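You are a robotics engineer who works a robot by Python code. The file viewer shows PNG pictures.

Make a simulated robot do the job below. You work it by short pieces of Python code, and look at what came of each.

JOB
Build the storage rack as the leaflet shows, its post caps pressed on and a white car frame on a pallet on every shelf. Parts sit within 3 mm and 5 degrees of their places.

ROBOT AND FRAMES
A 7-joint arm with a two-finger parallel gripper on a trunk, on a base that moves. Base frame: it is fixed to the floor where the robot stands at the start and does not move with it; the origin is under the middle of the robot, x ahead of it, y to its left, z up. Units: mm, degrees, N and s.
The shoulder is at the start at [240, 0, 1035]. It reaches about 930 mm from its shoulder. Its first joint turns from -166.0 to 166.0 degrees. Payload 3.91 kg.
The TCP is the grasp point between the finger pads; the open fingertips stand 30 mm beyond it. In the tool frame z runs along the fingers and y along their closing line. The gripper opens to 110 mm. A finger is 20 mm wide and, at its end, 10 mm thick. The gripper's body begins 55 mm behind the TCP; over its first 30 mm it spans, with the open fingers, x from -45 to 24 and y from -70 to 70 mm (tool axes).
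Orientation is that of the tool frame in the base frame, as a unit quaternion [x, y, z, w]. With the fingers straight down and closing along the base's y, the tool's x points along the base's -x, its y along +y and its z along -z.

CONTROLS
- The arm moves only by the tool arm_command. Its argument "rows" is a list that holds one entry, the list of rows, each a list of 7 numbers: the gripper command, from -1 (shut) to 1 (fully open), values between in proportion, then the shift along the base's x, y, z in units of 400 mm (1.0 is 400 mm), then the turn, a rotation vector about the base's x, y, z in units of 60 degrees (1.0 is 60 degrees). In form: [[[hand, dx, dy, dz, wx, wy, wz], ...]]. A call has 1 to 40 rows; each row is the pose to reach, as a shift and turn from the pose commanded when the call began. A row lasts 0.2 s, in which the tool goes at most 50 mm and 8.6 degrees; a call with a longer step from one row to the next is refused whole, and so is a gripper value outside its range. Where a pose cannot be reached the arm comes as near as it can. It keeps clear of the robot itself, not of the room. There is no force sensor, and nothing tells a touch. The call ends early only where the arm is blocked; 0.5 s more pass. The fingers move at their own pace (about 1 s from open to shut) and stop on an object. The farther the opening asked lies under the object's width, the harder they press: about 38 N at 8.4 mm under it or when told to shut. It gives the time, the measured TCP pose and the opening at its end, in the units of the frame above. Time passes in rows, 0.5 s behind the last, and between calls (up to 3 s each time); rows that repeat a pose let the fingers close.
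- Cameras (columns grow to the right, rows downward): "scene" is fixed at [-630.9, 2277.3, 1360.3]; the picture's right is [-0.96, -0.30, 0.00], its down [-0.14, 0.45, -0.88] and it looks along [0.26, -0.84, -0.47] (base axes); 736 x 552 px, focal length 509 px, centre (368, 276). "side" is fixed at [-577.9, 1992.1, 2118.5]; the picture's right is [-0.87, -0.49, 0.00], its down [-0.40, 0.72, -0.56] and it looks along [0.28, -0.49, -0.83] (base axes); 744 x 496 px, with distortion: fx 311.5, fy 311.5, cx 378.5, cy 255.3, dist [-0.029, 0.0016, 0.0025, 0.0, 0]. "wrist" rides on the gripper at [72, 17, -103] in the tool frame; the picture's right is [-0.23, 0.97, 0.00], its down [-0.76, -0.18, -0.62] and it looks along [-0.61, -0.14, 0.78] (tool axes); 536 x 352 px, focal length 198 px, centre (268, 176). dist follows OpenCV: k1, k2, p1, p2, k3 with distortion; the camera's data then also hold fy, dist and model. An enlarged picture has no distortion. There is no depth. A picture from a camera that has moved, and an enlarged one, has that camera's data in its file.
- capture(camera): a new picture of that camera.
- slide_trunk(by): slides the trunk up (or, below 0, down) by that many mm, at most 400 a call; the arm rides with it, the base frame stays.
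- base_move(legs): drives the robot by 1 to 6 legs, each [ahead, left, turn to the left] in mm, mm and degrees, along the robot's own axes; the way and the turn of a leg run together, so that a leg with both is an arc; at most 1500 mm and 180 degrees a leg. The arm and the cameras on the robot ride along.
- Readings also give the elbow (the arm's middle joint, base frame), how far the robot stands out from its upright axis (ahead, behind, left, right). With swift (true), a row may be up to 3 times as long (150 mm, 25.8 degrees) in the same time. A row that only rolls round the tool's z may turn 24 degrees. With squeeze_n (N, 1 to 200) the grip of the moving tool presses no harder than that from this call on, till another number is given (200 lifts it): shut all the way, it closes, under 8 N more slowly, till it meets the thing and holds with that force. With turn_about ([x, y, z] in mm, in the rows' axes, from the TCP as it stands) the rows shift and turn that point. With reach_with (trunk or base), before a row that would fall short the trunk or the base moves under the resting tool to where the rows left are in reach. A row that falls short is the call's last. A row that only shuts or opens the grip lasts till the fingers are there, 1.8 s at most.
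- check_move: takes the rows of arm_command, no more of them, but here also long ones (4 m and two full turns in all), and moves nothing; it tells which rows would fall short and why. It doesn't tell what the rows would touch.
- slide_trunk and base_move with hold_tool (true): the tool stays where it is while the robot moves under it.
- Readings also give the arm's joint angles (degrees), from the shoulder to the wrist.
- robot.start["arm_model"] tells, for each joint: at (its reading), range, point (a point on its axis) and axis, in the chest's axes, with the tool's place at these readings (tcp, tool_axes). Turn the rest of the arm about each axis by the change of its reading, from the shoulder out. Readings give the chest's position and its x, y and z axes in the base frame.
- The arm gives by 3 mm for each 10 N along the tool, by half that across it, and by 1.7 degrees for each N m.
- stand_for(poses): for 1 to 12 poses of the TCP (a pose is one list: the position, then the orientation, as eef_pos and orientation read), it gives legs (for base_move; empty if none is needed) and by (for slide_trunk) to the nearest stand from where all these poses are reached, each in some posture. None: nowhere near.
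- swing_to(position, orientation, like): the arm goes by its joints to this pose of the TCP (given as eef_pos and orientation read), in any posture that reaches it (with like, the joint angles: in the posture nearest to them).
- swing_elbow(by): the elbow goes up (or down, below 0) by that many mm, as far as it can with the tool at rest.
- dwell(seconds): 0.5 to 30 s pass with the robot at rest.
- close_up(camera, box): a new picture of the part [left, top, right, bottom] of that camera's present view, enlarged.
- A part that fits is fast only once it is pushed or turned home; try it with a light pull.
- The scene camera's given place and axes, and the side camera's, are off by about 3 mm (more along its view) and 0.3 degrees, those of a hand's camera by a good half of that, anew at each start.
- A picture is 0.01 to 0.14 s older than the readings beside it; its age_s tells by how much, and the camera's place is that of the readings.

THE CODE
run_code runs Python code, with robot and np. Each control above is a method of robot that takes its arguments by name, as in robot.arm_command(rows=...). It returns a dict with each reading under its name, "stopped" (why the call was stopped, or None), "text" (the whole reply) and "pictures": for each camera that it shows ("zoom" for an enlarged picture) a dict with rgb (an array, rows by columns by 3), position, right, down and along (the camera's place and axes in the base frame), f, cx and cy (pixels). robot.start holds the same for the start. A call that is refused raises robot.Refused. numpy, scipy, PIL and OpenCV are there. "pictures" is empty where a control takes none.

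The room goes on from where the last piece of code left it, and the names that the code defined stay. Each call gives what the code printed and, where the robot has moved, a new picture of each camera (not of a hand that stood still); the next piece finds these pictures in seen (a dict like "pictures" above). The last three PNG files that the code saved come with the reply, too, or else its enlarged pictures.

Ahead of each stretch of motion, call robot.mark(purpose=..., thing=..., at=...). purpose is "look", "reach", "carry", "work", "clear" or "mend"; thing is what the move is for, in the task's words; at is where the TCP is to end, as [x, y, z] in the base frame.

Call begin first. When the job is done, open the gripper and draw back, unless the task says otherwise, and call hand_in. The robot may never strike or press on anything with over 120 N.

Request:
begin()

```text
The code runs in /workdir/runs/start0.
time_s: 0.0
eef_pos: [510.6, 219.0, 1151.5]
orientation: [0.0, 1.0, 0.0, 0.0]
gripper_width: 110.1
joint angles: [26.8, 117.2, -55.2, 109.4, -50.6, 109.0, -81.8]
elbow: [531.3, -111.9, 1217.2]
trunk travel left (down, up): [-550.0, 132.0]
robot x, y, heading: [-0.2, -0.4, 0.1]
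stands out: [602.0, 340.0, 340.0, 340.0]
chest position: [139.2, 0.3, 1034.6]
chest axes: [[1.0, 0.0, 0.0], [0.0, 1.0, 0.0], [0.0, 0.0, 1.0]]
at 0 s; pictures: scene, wrist, side
```

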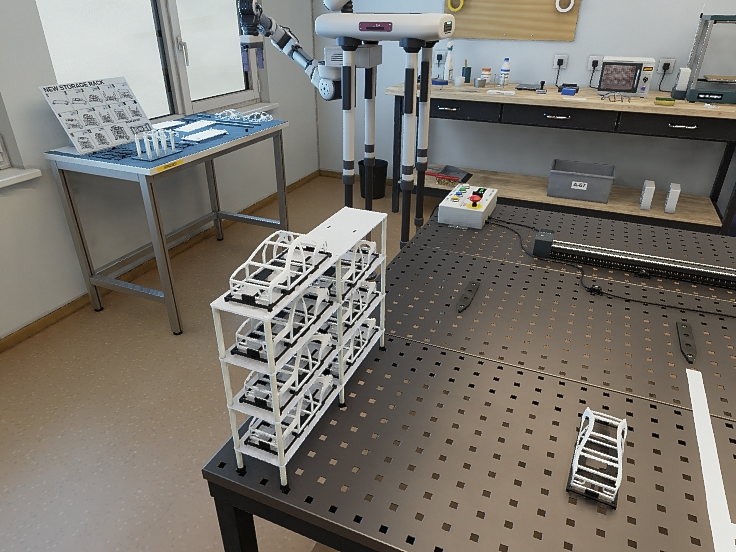

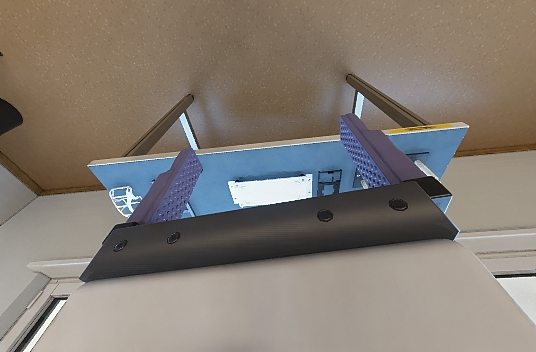

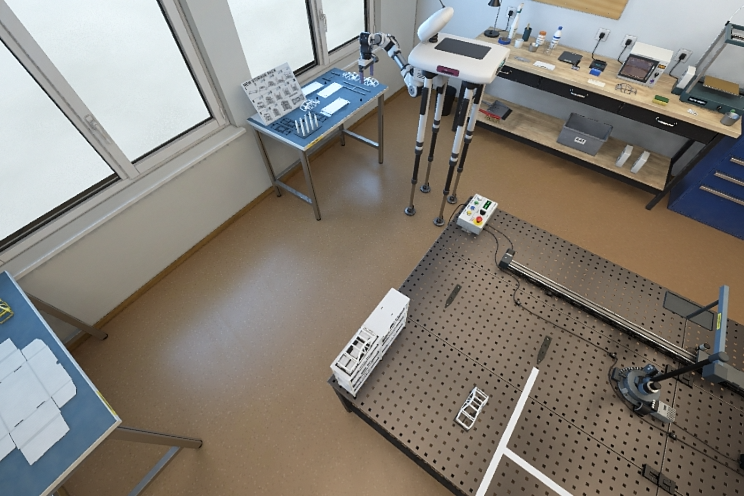

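```python
print(robot.start.keys())
print(robot.start['arm_model'])
print(robot.start['text'])
from PIL import Image
def save(p,name):
    Image.fromarray(np.asarray(p['rgb']).astype(np.uint8)).save(name)
r=robot.close_up(camera='scene', box=[35,70,160,164]); save(r['pictures']['zoom'],'z1.png'); print({k:v for k,v in r['pictures']['zoom'].items() if k!='rgb'}, r['pictures']['zoom']['rgb'].shape)
r=robot.close_up(camera='scene', box=[60,90,300,180]); save(r['pictures']['zoom'],'z2.png')
r=robot.close_up(camera='side', box=[235,50,395,160]); save(r['pictures']['zoom'],'z3.png')
```

```text
dict_keys(['stopped', 'text', 'time_s', 'eef_pos', 'orientation', 'gripper_width', 'joint angles', 'elbow', 'trunk travel left (down, up)', 'robot x, y, heading', 'stands out', 'chest position', 'chest axes', 'pictures', 'arm_model'])
{'at': [26.75, 117.22, -55.23, 109.39, -50.63, 109.03, -81.82], 'range': [[-164.0, 164.0], [-66.0, 124.0], [-147.0, 147.0], [2.0, 147.0], [-164.0, 164.0], [-115.0, 115.0], [-172.0, 172.0]], 'point': [[100.0, 0.0, 100.0], [100.0, 0.0, 0.0], [185.8, -43.2, 49.4], [390.7, -114.1, 182.6], [403.2, -9.7, 241.4], [370.3, 219.4, 321.3], [370.3, 219.4, 251.3]], 'axis': [[0.0, 0.0, -1.0], [-0.4502, -0.8929, 0.0], [0.794, -0.4003, 0.4575], [-0.5923, -0.3401, 0.7304], [-0.1346, 0.9356, 0.3265], [-0.9898, -0.1422, -0.0004], [0.0004, 0.0006, -1.0]], 'slides': [False, False, False, False, False, False, False], 'tcp': [370.3, 219.5, 116.3], 'tool_axes': [[-1.0, 0.0001, -0.0004], [0.0001, 1.0, 0.0006], [0.0004, 0.0006, -1.0]]}
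time_s: 0.0
eef_pos: [510.6, 219.0, 1151.5]
orientation: [0.0, 1.0, 0.0, 0.0]
gripper_width: 110.1
joint angles: [26.8, 117.2, -55.2, 109.4, -50.6, 109.0, -81.8]
elbow: [531.3, -111.9, 1217.2]
trunk travel left (down, up): [-550.0, 132.0]
robot x, y, heading: [-0.2, -0.4, 0.1]
stands out: [602.0, 340.0, 340.0, 340.0]
chest position: [139.2, 0.3, 1034.6]
chest axes: [[1.0, 0.0, 0.0], [0.0, 1.0, 0.0], [0.0, 0.0, 1.0]]
{'position': array([-630.9, 2277.3, 1360.3]), 'right': array([-0.9551, -0.2963,  0.    ]), 'down': array([-0.1392,  0.4488, -0.8827]), 'along': array([ 0.2616, -0.8431, -0.4699]), 'f': 2987.4, 'cx': 1956.5, 'cy': 1209.7, 'age_s': 0.093} (552, 736, 3)
at 0 s; pictures: z1.png, z2.png, z3.png
```

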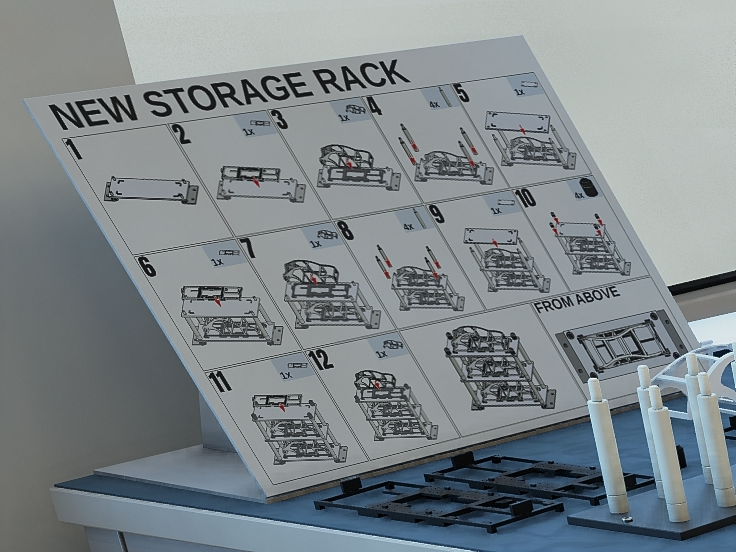

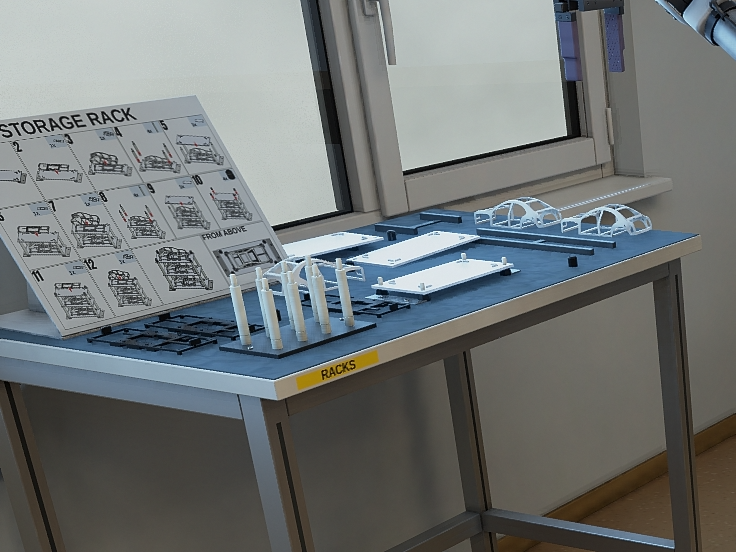

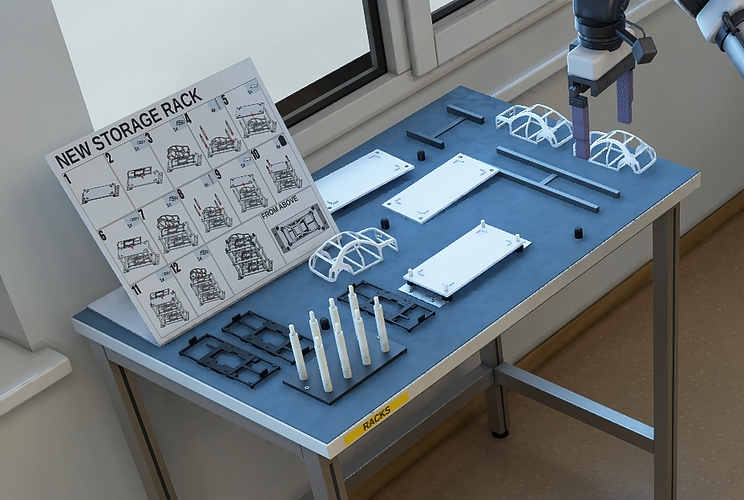

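```python
import cv2
def zoom(cam,box,name=None,up=1):
    r=robot.close_up(camera=cam, box=box); p=r['pictures']['zoom']
    if name:
        im=np.asarray(p['rgb']).astype(np.uint8)
        if up!=1: im=cv2.resize(im,None,fx=up,fy=up,interpolation=cv2.INTER_CUBIC)
        Image.fromarray(im).save(name)
    return p
zoom('scene',[42,85,102,130],'z1.png',1.5)
zoom('scene',[85,78,145,123],'z2.png',1.5)
zoom('scene',[92,110,162,162],'z3.png',1.5)
```

```text
at 0 s; pictures: z1.png, z2.png, z3.png
```

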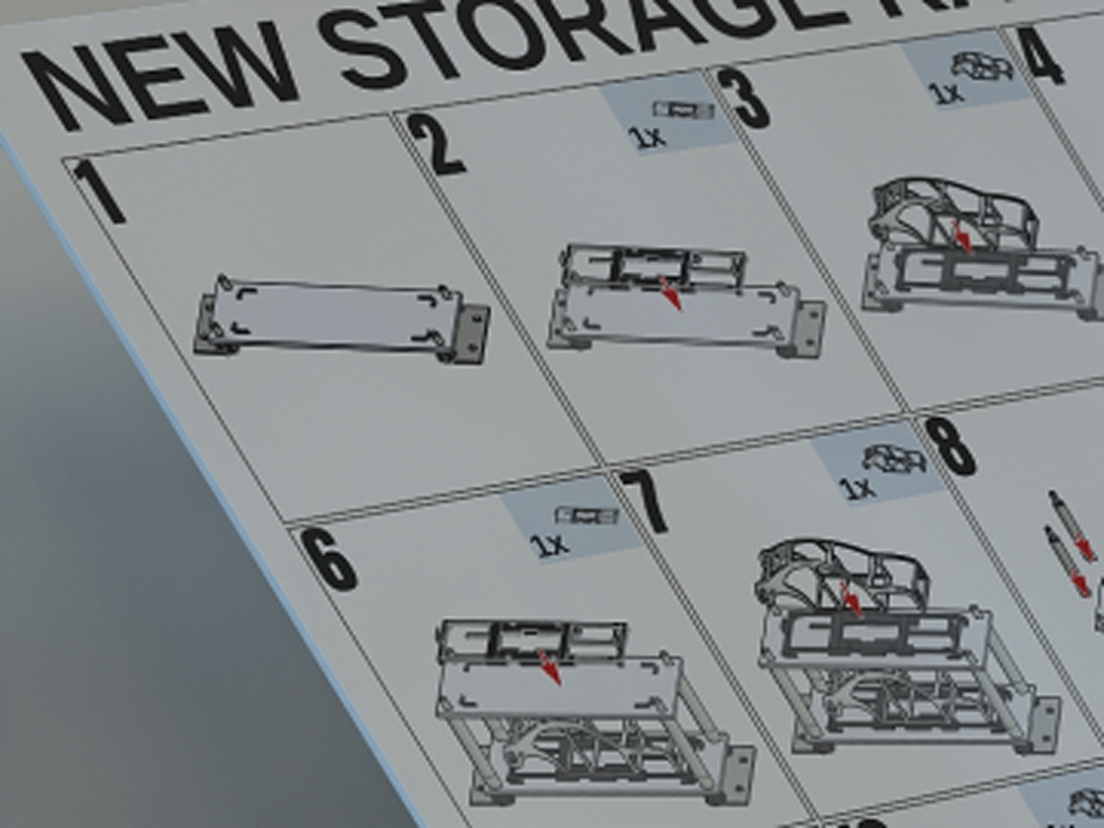

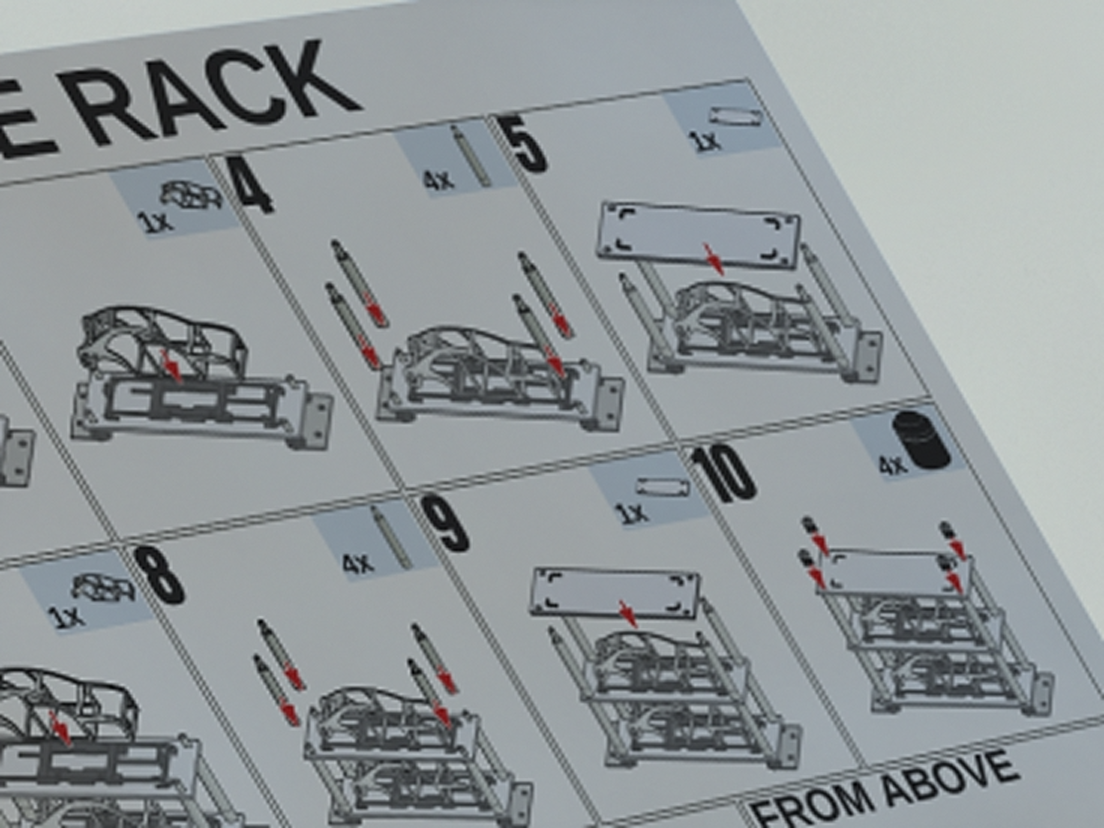

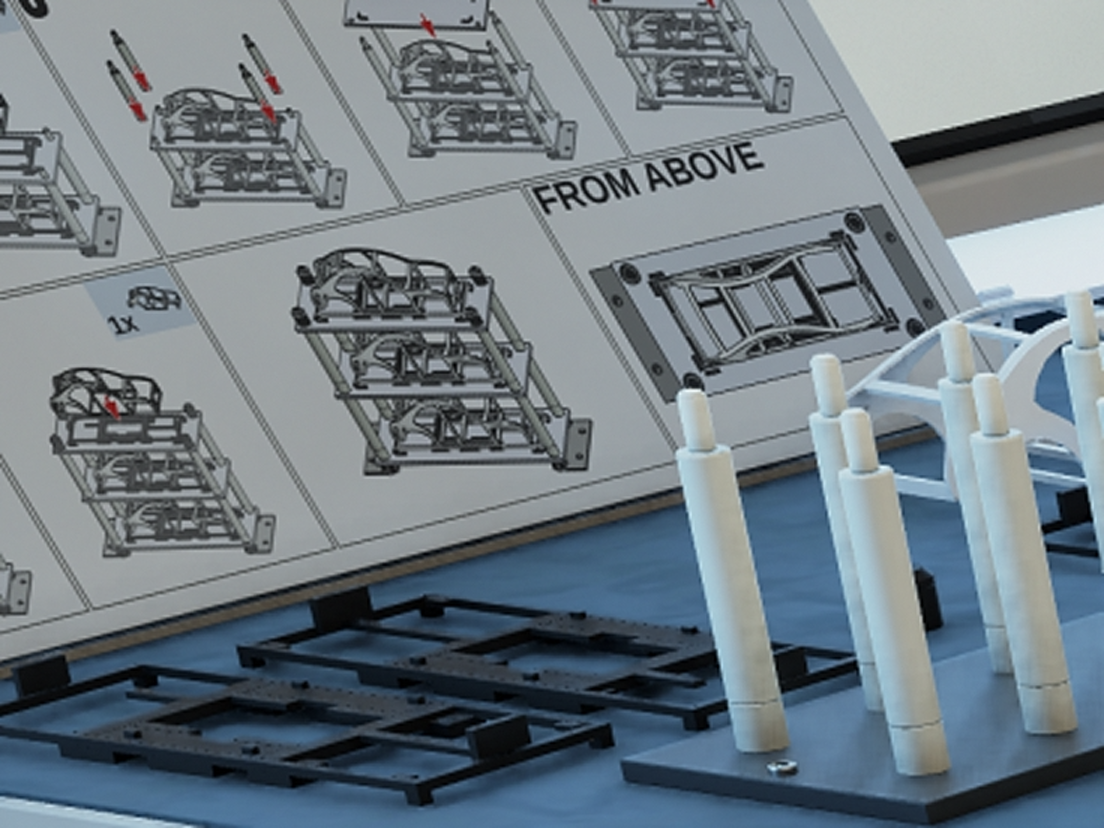

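```python
S1=zoom('side',[262,95,332,142],'z1.png',2)
S2=zoom('side',[290,72,360,119],'z2.png',2)
S3=zoom('side',[320,62,390,109],'z3.png',2)
print({k:v for k,v in S1.items() if k!='rgb'}, S1['rgb'].shape)
```

```text
{'position': array([-577.9, 1992.1, 2118.5]), 'right': array([-0.8719, -0.4897,  0.    ]), 'down': array([-0.4043,  0.7199, -0.5641]), 'along': array([ 0.2762, -0.4919, -0.8257]), 'f': 3188.6, 'cx': 1216.8, 'cy': 1668.7, 'age_s': 0.064} (500, 744, 3)
at 0 s; pictures: z1.png, z2.png, z3.png
```

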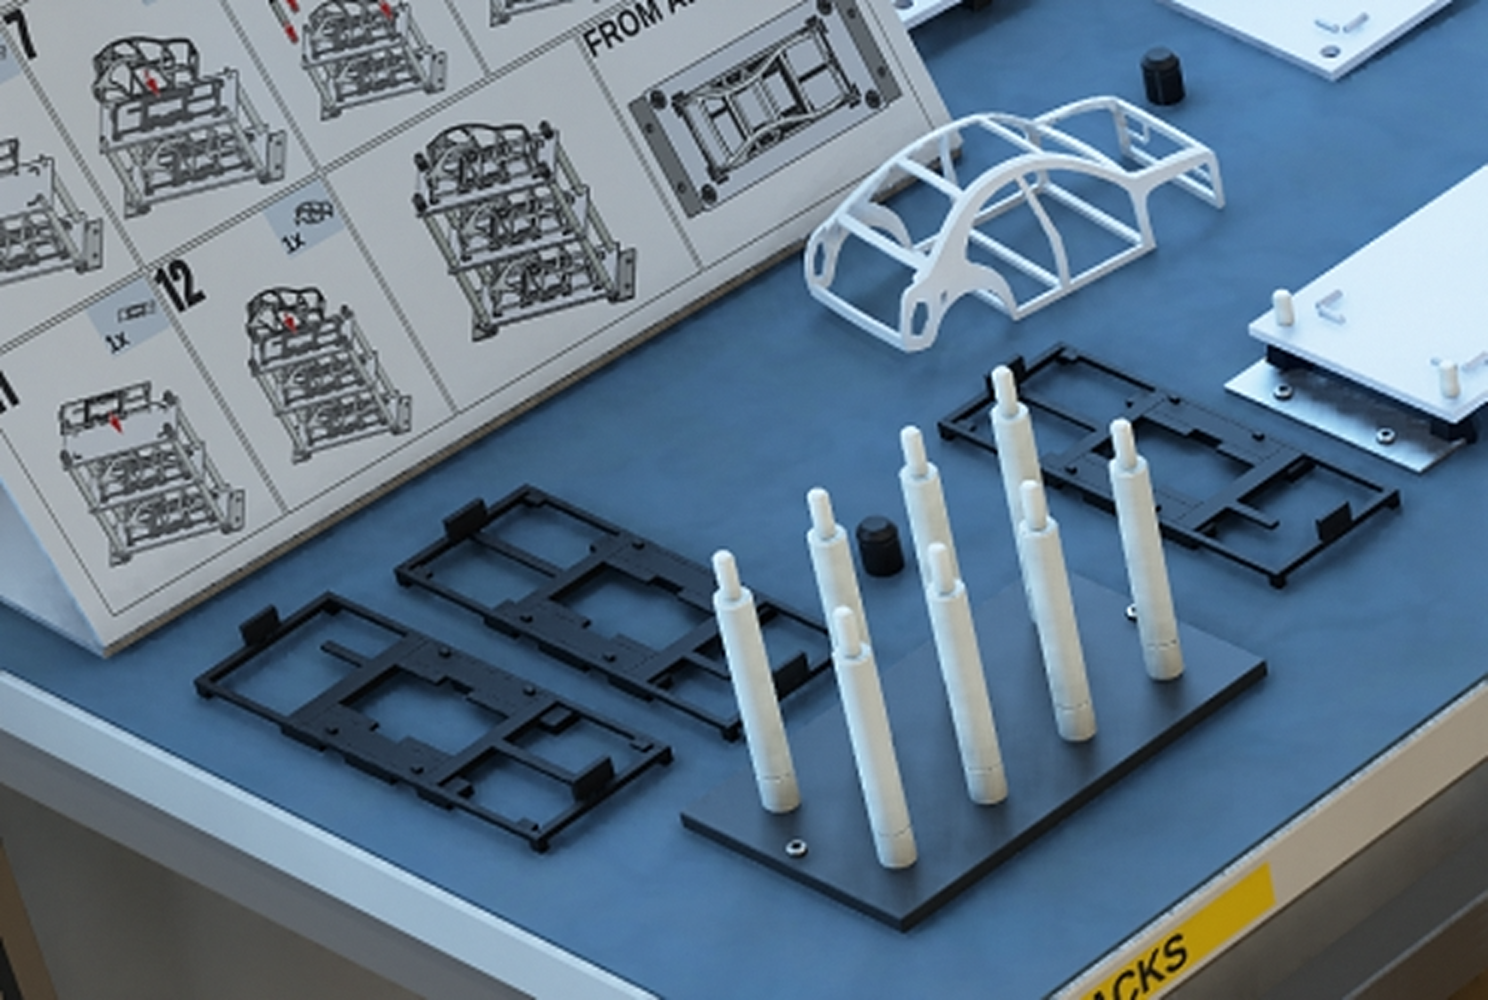

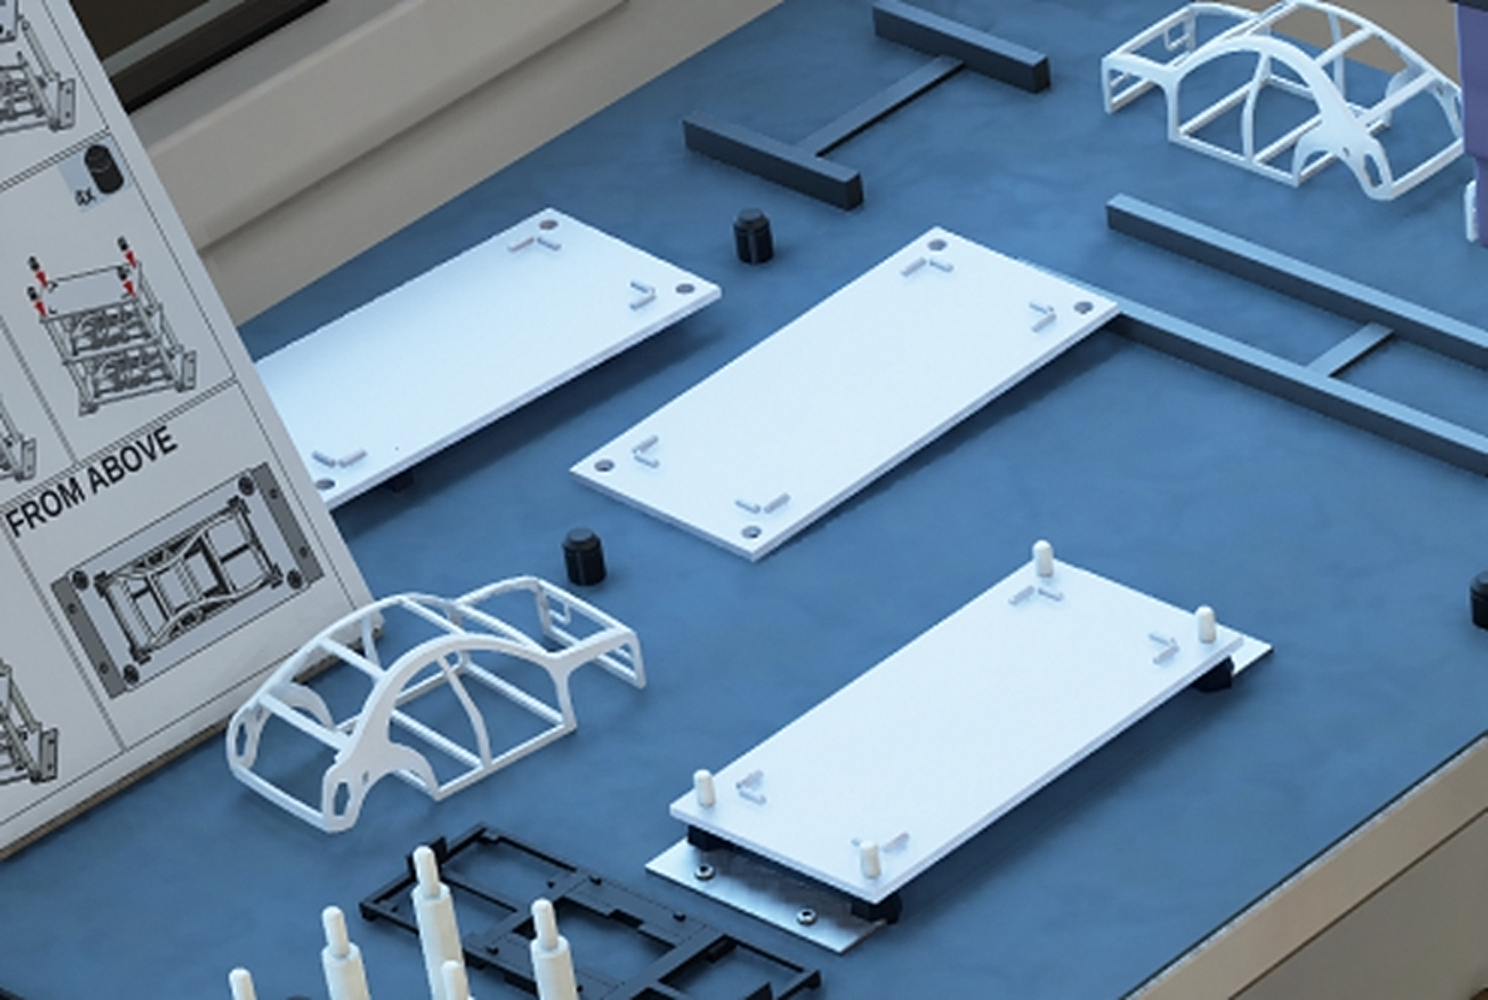

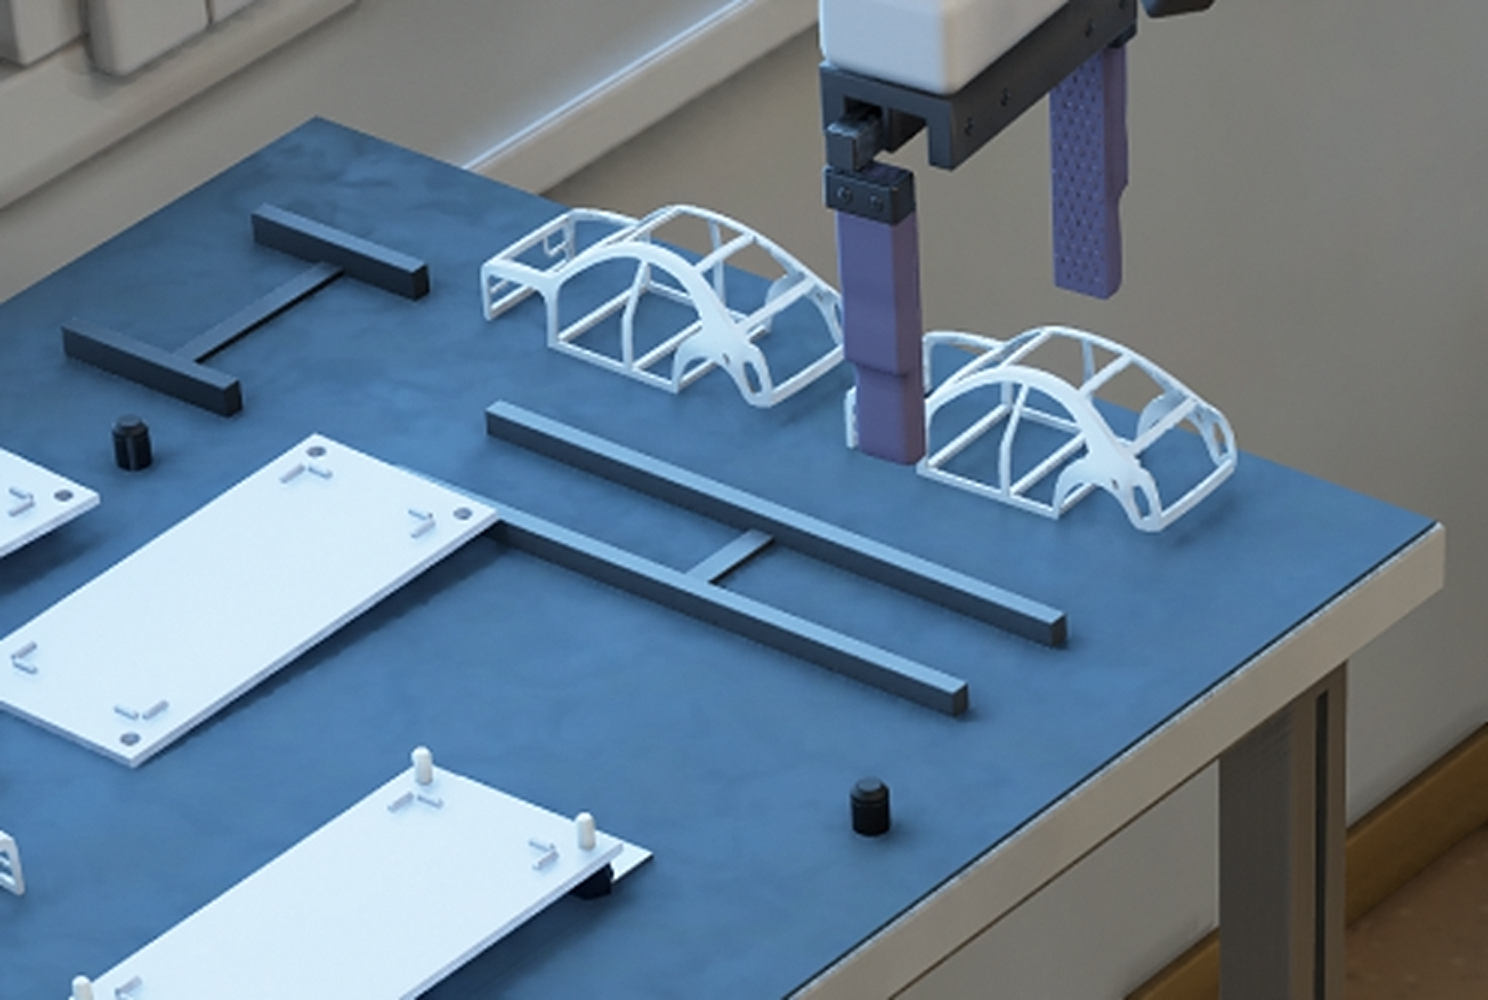

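```python
C1=zoom('scene',[80,115,180,190],'z1.png',2)
C2=zoom('scene',[145,95,245,170],'z2.png',2)
C3=zoom('scene',[200,85,300,160],'z3.png',2)
```

```text
at 0 s; pictures: z1.png, z2.png, z3.png
```

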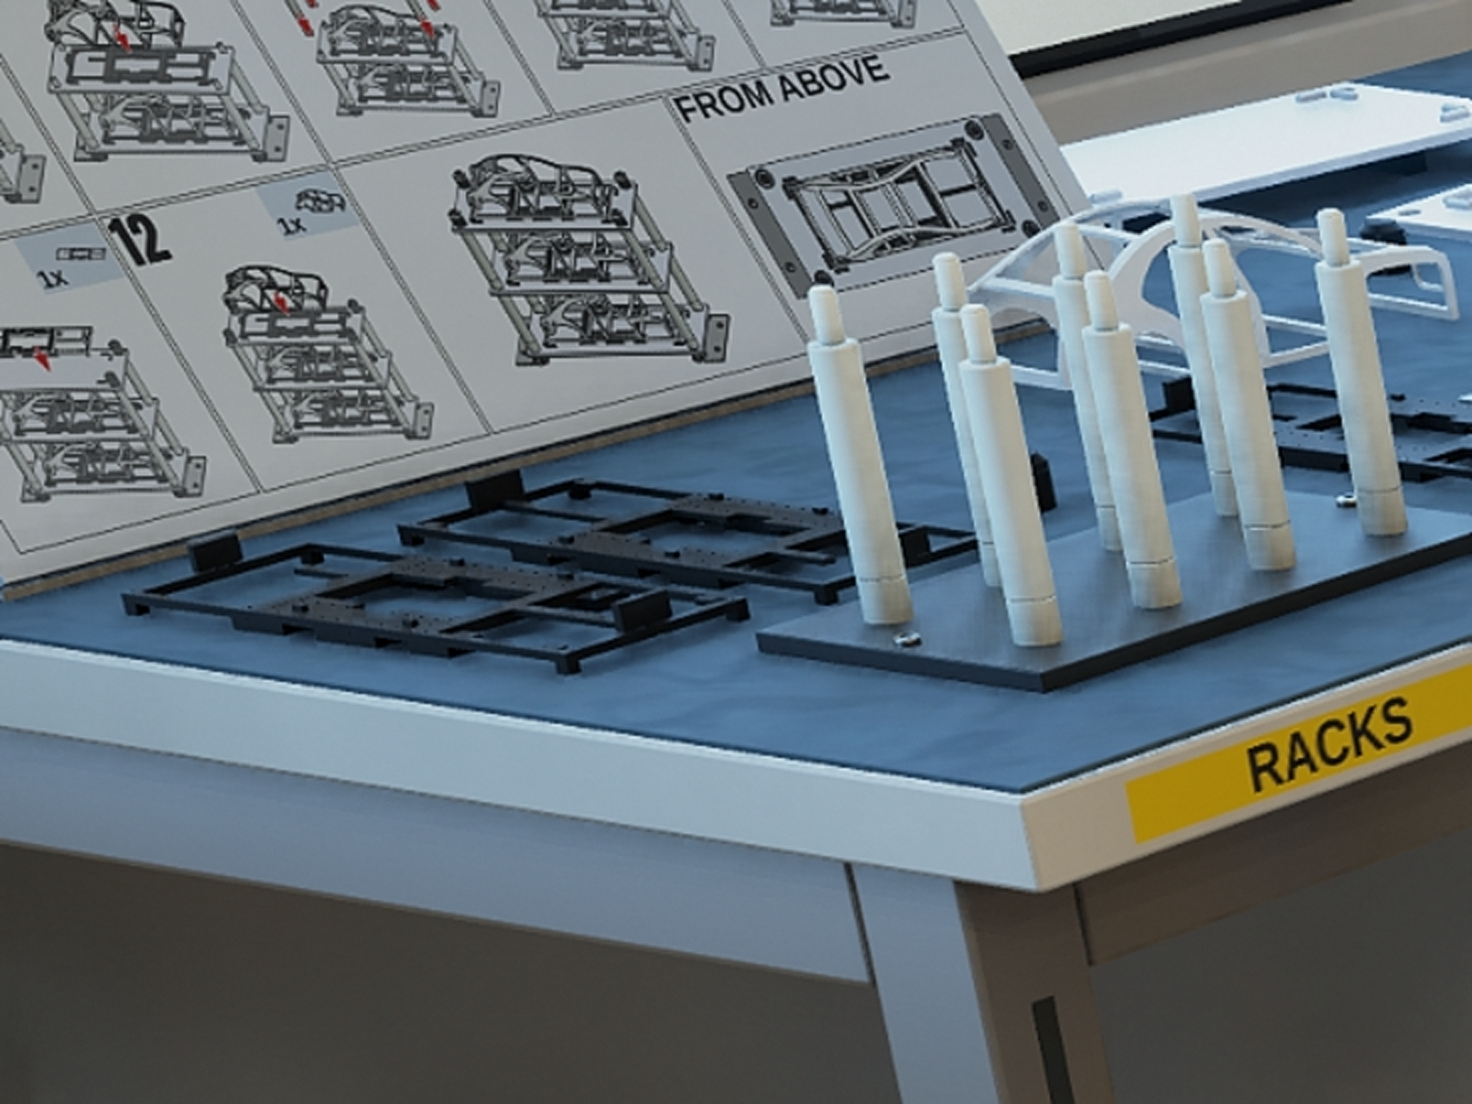

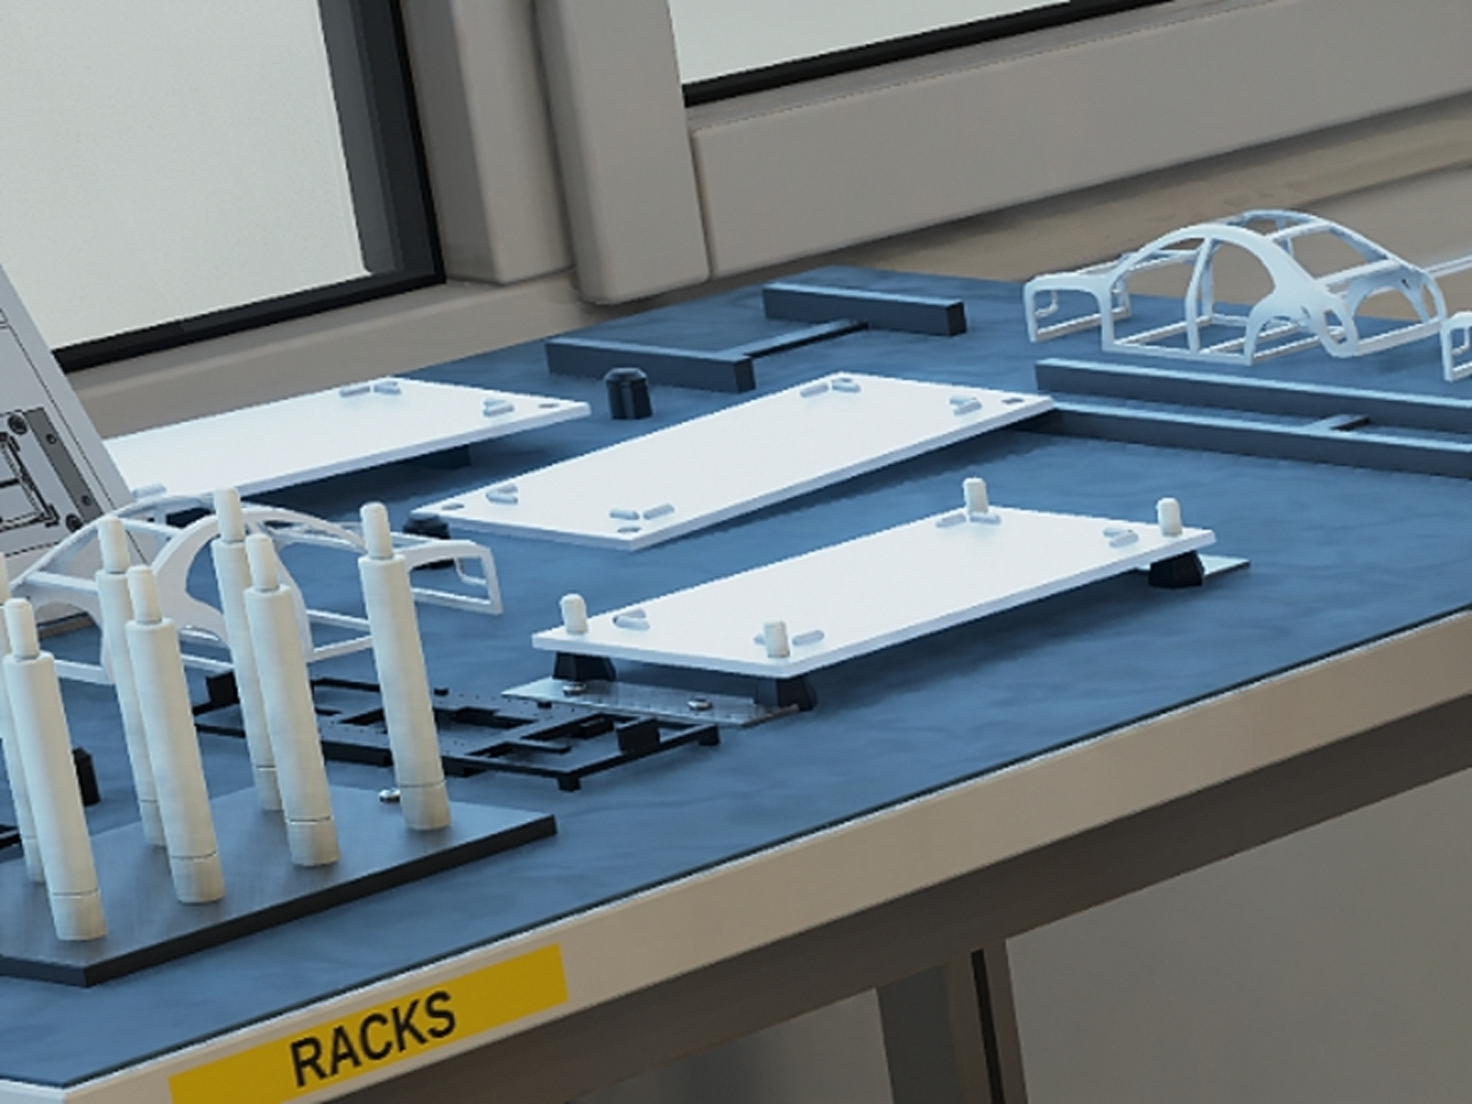

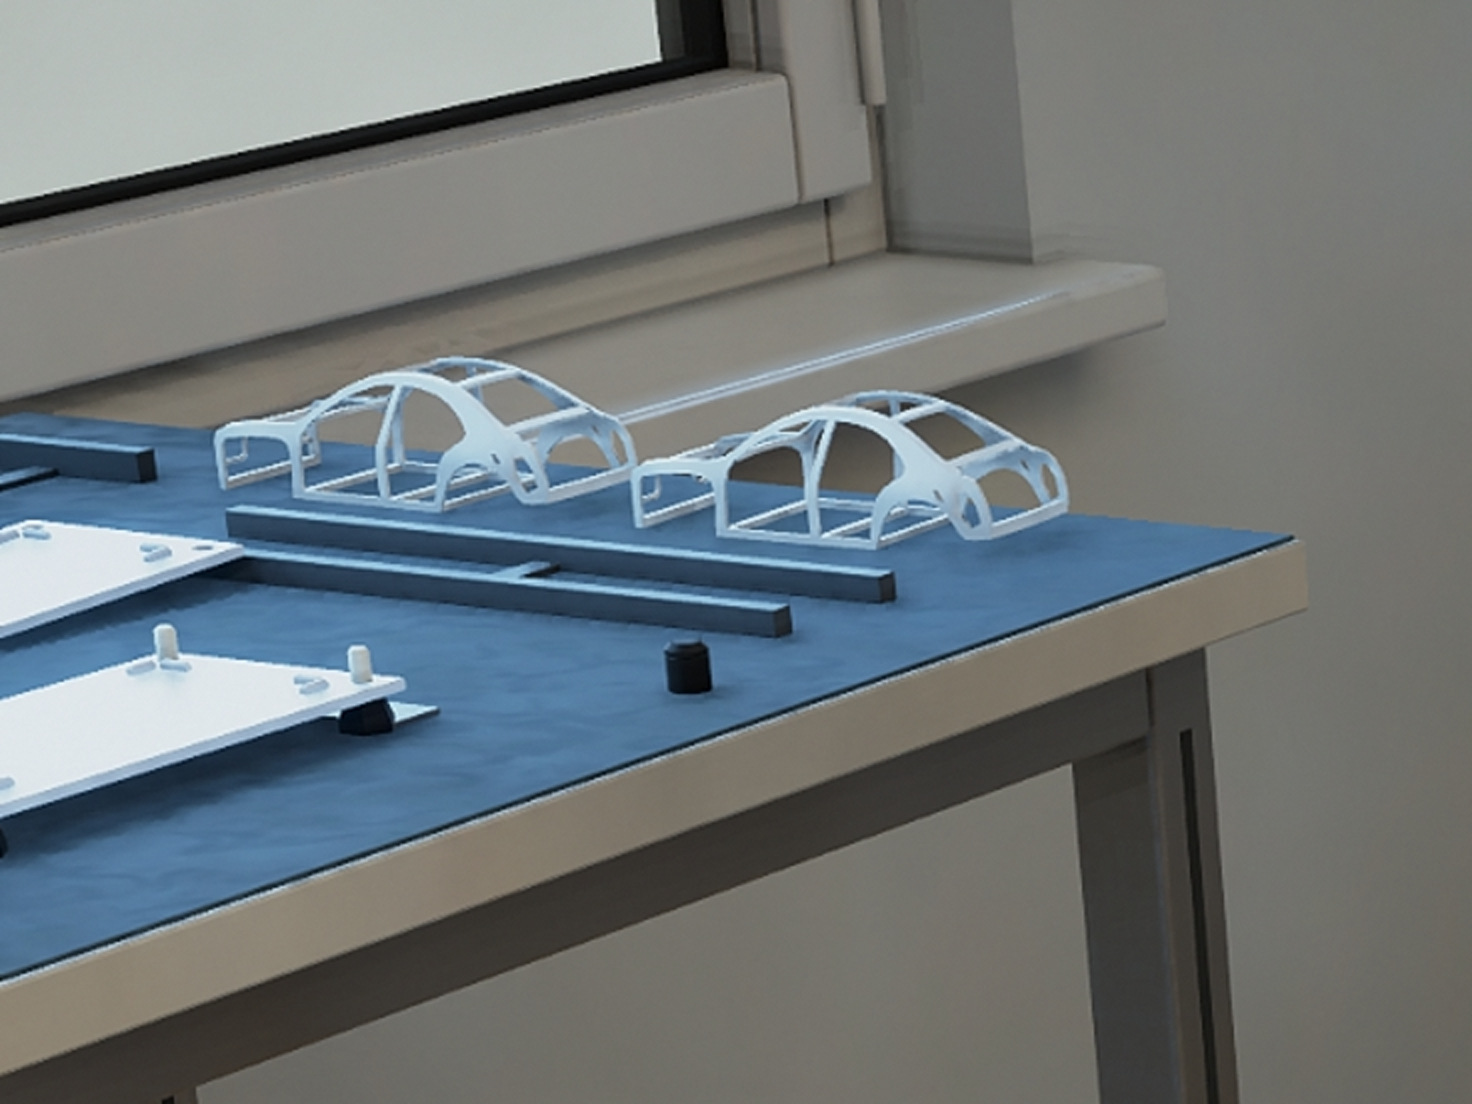

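```python
from scipy.spatial.transform import Rotation as Rot
from scipy.optimize import least_squares
np.set_printoptions(precision=2,suppress=True,linewidth=150)
def ray(p,u,v,s=1):
    u/=s; v/=s
    d=np.array(p['along'])+np.array(p['right'])*(u-p['cx'])/p['f']+np.array(p['down'])*(v-p['cy'])/p['f']
    return np.array(p['position'],float), d/np.linalg.norm(d)
def proj(p,X,s=1):
    X=np.asarray(X,float)-np.array(p['position'])
    z=X@np.array(p['along'])
    return np.stack([p['cx']+p['f']*(X@np.array(p['right']))/z, p['cy']+p['f']*(X@np.array(p['down']))/z],-1)*s
def tri(*rays):
    A=np.zeros((3,3));b=np.zeros(3)
    for o,d in rays:
        M=np.eye(3)-np.outer(d,d);A+=M;b+=M@o
    X=np.linalg.solve(A,b)
    return X,[round(float(np.linalg.norm(np.cross(X-o,d))),2) for o,d in rays]
def onz(r,z):
    o,d=r; return o+d*(z-o[2])/d[2]
P={}
for n,a,b in [
 ('pinFL',(S2,869,845),(C2,775,623)),
 ('pinBL',(S2,703,771),(C2,572,596)),
 ('pinBR',(S2,1043,542),(C2,974,480)),
 ('pinFR',(S2,1205,607),(C2,1168,499)),
 ('tableFR',(S3,1438,521),(C3,1295,536)),
 ('tableBR',(S3,318,117),(C2,835,266)),
 ('cap1',(S3,870,785),(C3,686,643)),
 ('cap2',(S2,752,215),(C2,626,371)),
 ('post1',(S1,842,607),(C1,973,306)),
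 ('post2',(S1,723,551),(C1,820,286)),
 ('post7',(S1,1121,420),(C1,1328,209)),
 ('post8',(S1,1002,367),(C1,1184,194)),
 ('shelfA_FL',(S2,753,553),(C2,632,541)),
 ('shelfA_FR',(S2,1120,304),(C2,1052,398)),
 ('plate',(S1,903,930),(C1,1044,692)),
 ('pal1corner',(S1,541,851),(C1,568,673)),
 ]:
    X,e=tri(ray(*a,2),ray(*b,2)); P[n]=X; print(n,X,e)
```

```text
pinFL [798.4  271.76 829.51] [3.87, 3.87]
pinBL [876.82 263.38 830.75] [3.92, 3.92]
pinBR [856.47  70.24 829.16] [3.78, 3.78]
pinFR [777.82  79.18 829.68] [3.53, 3.53]
tableFR [ 628.45 -317.61  799.37] [3.54, 3.54]
tableBR [1204.83 -371.76  803.05] [3.99, 3.99]
cap1 [708.09 -10.38 817.08] [3.69, 3.69]
cap2 [1103.93  -90.88  820.39] [3.87, 3.87]
post1 [815.13 581.39 901.46] [3.79, 3.79]
post2 [868.12 576.25 902.19] [4.13, 4.13]
post7 [799.45 448.97 901.45] [3.95, 3.95]
post8 [853.54 442.12 900.93] [3.53, 3.53]
shelfA_FL [972.94  99.25 807.65] [3.74, 3.74]
shelfA_FR [ 941.51 -111.03  816.6 ] [4.14, 4.14]
plate [793.86 608.66 804.87] [4.02, 4.02]
pal1corner [926.63 635.4  806.29] [4.47, 4.47]
at 0 s; pictures: none, as the robot has not moved
```

```python
def ortho(p,z,xr,yr,res=1.0,im=None):
    # image: up = +x, left = +y
    xs=np.arange(xr[1],xr[0],-res); ys=np.arange(yr[1],yr[0],-res)
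    Y,X=np.meshgrid(ys,xs)
    pts=np.stack([X,Y,np.full_like(X,z)],-1)
    uv=proj(p,pts)
    im=np.asarray(p['rgb']).astype(np.uint8)
    out=cv2.remap(im,(uv[...,0]-0.5).astype(np.float32),(uv[...,1]-0.5).astype(np.float32),cv2.INTER_CUBIC)
    m=(uv[...,0]>1)&(uv[...,0]<im.shape[1]-1)&(uv[...,1]>1)&(uv[...,1]<im.shape[0]-1)
    return out,m
def grid(out,xr,yr,res,step=100):
    out=out.copy()
    for x in np.arange(np.ceil(xr[0]/step)*step,xr[1],step):
        r=int(round((xr[1]-x)/res)); cv2.line(out,(0,r),(12,r),(255,255,0),1); cv2.putText(out,str(int(x)),(14,r+4),0,0.45,(255,255,0),1)
        for y in np.arange(np.ceil(yr[0]/step)*step,yr[1],step):
            c=int(round((yr[1]-y)/res)); cv2.drawMarker(out,(c,r),(255,255,0),cv2.MARKER_CROSS,7,1)
    for y in np.arange(np.ceil(yr[0]/step)*step,yr[1],step):
        c=int(round((yr[1]-y)/res)); cv2.putText(out,str(int(y)),(c-12,14),0,0.45,(255,255,0),1)
    return out
S0=zoom('side',[235,50,395,160])
xr=(580,1350);yr=(-420,740)
o,m=ortho(S0,802,xr,yr,0.8)
for s in (S1,S2,S3):
    o2,m2=ortho(s,802,xr,yr,0.8); o[m2]=o2[m2]
Image.fromarray(grid(o,xr,yr,0.8)).save('z1.png')
zoom('wrist',[80,100,480,260],'z2.png',2)
zoom('side',[340,0,520,230],'z3.png',2)
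```

```text
at 0 s; pictures: z1.png, z2.png, z3.png
```

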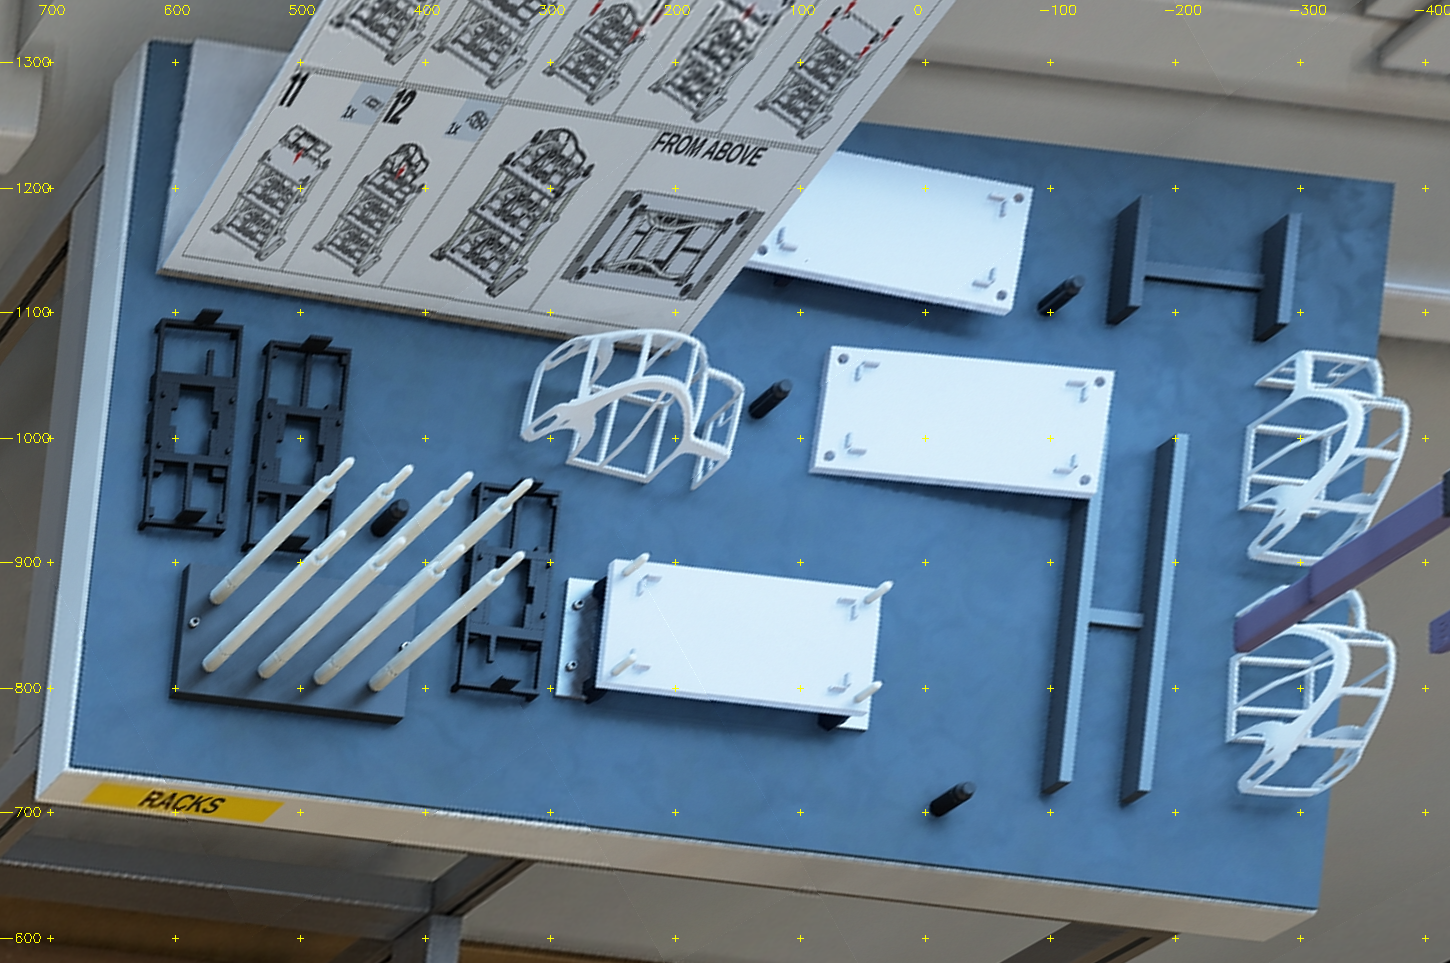

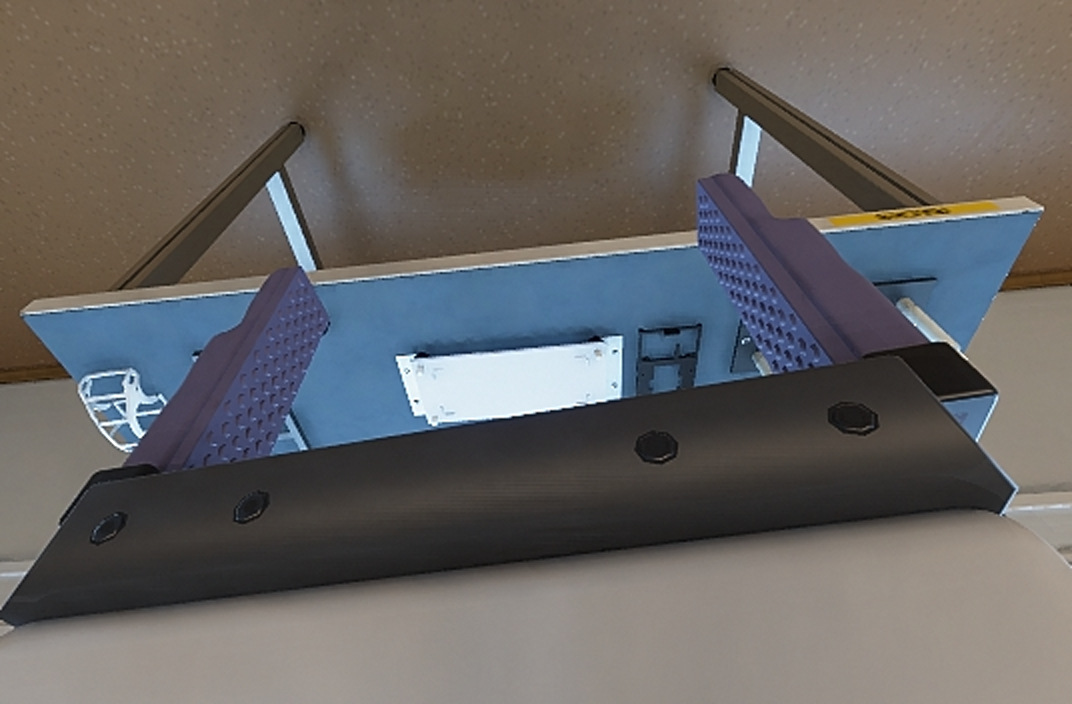

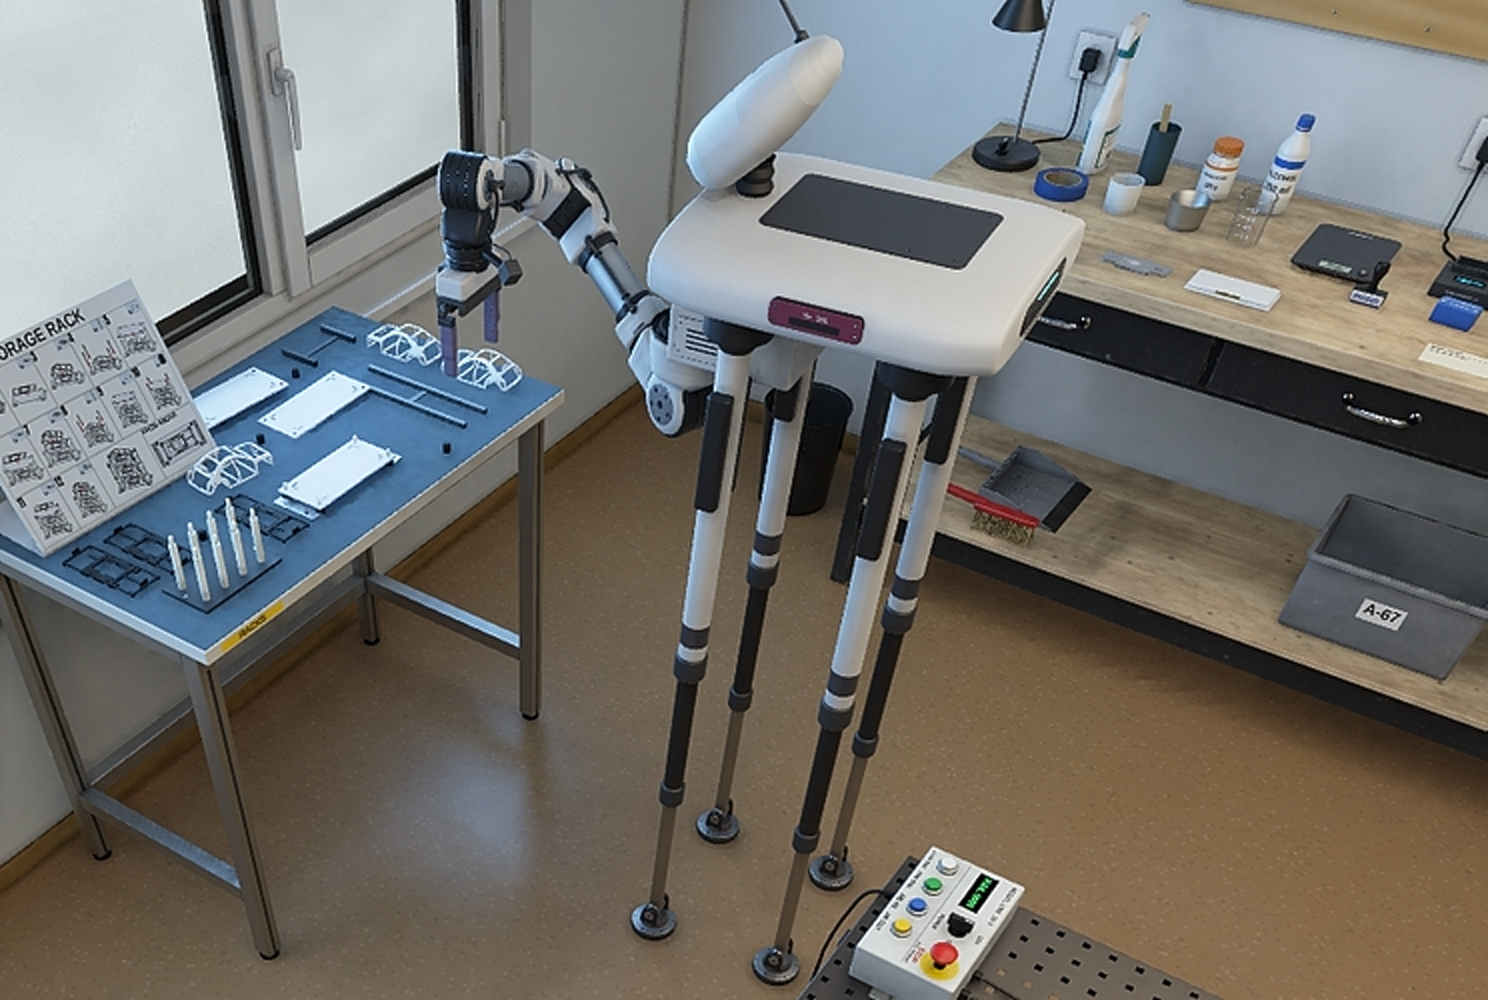

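```python
E1=zoom('scene',[525,395,685,515],'z1.png',2)
E2=zoom('scene',[205,215,345,320],'z2.png',2)
# rectify leaflet
L=zoom('scene',[35,70,160,164])
src=np.float32([[24,99],[524,36],[707,391],[267,498]])
W,H=1680,1200
Hm=cv2.getPerspectiveTransform(src,np.float32([[0,0],[W,0],[W,H],[0,H]]))
LR=cv2.warpPerspective(np.asarray(L['rgb']).astype(np.uint8),Hm,(W,H),flags=cv2.INTER_CUBIC)
Image.fromarray(np.clip(LR*1.5,0,255).astype(np.uint8)).save('z3.png')
```

```text
at 0 s; pictures: z1.png, z2.png, z3.png
```

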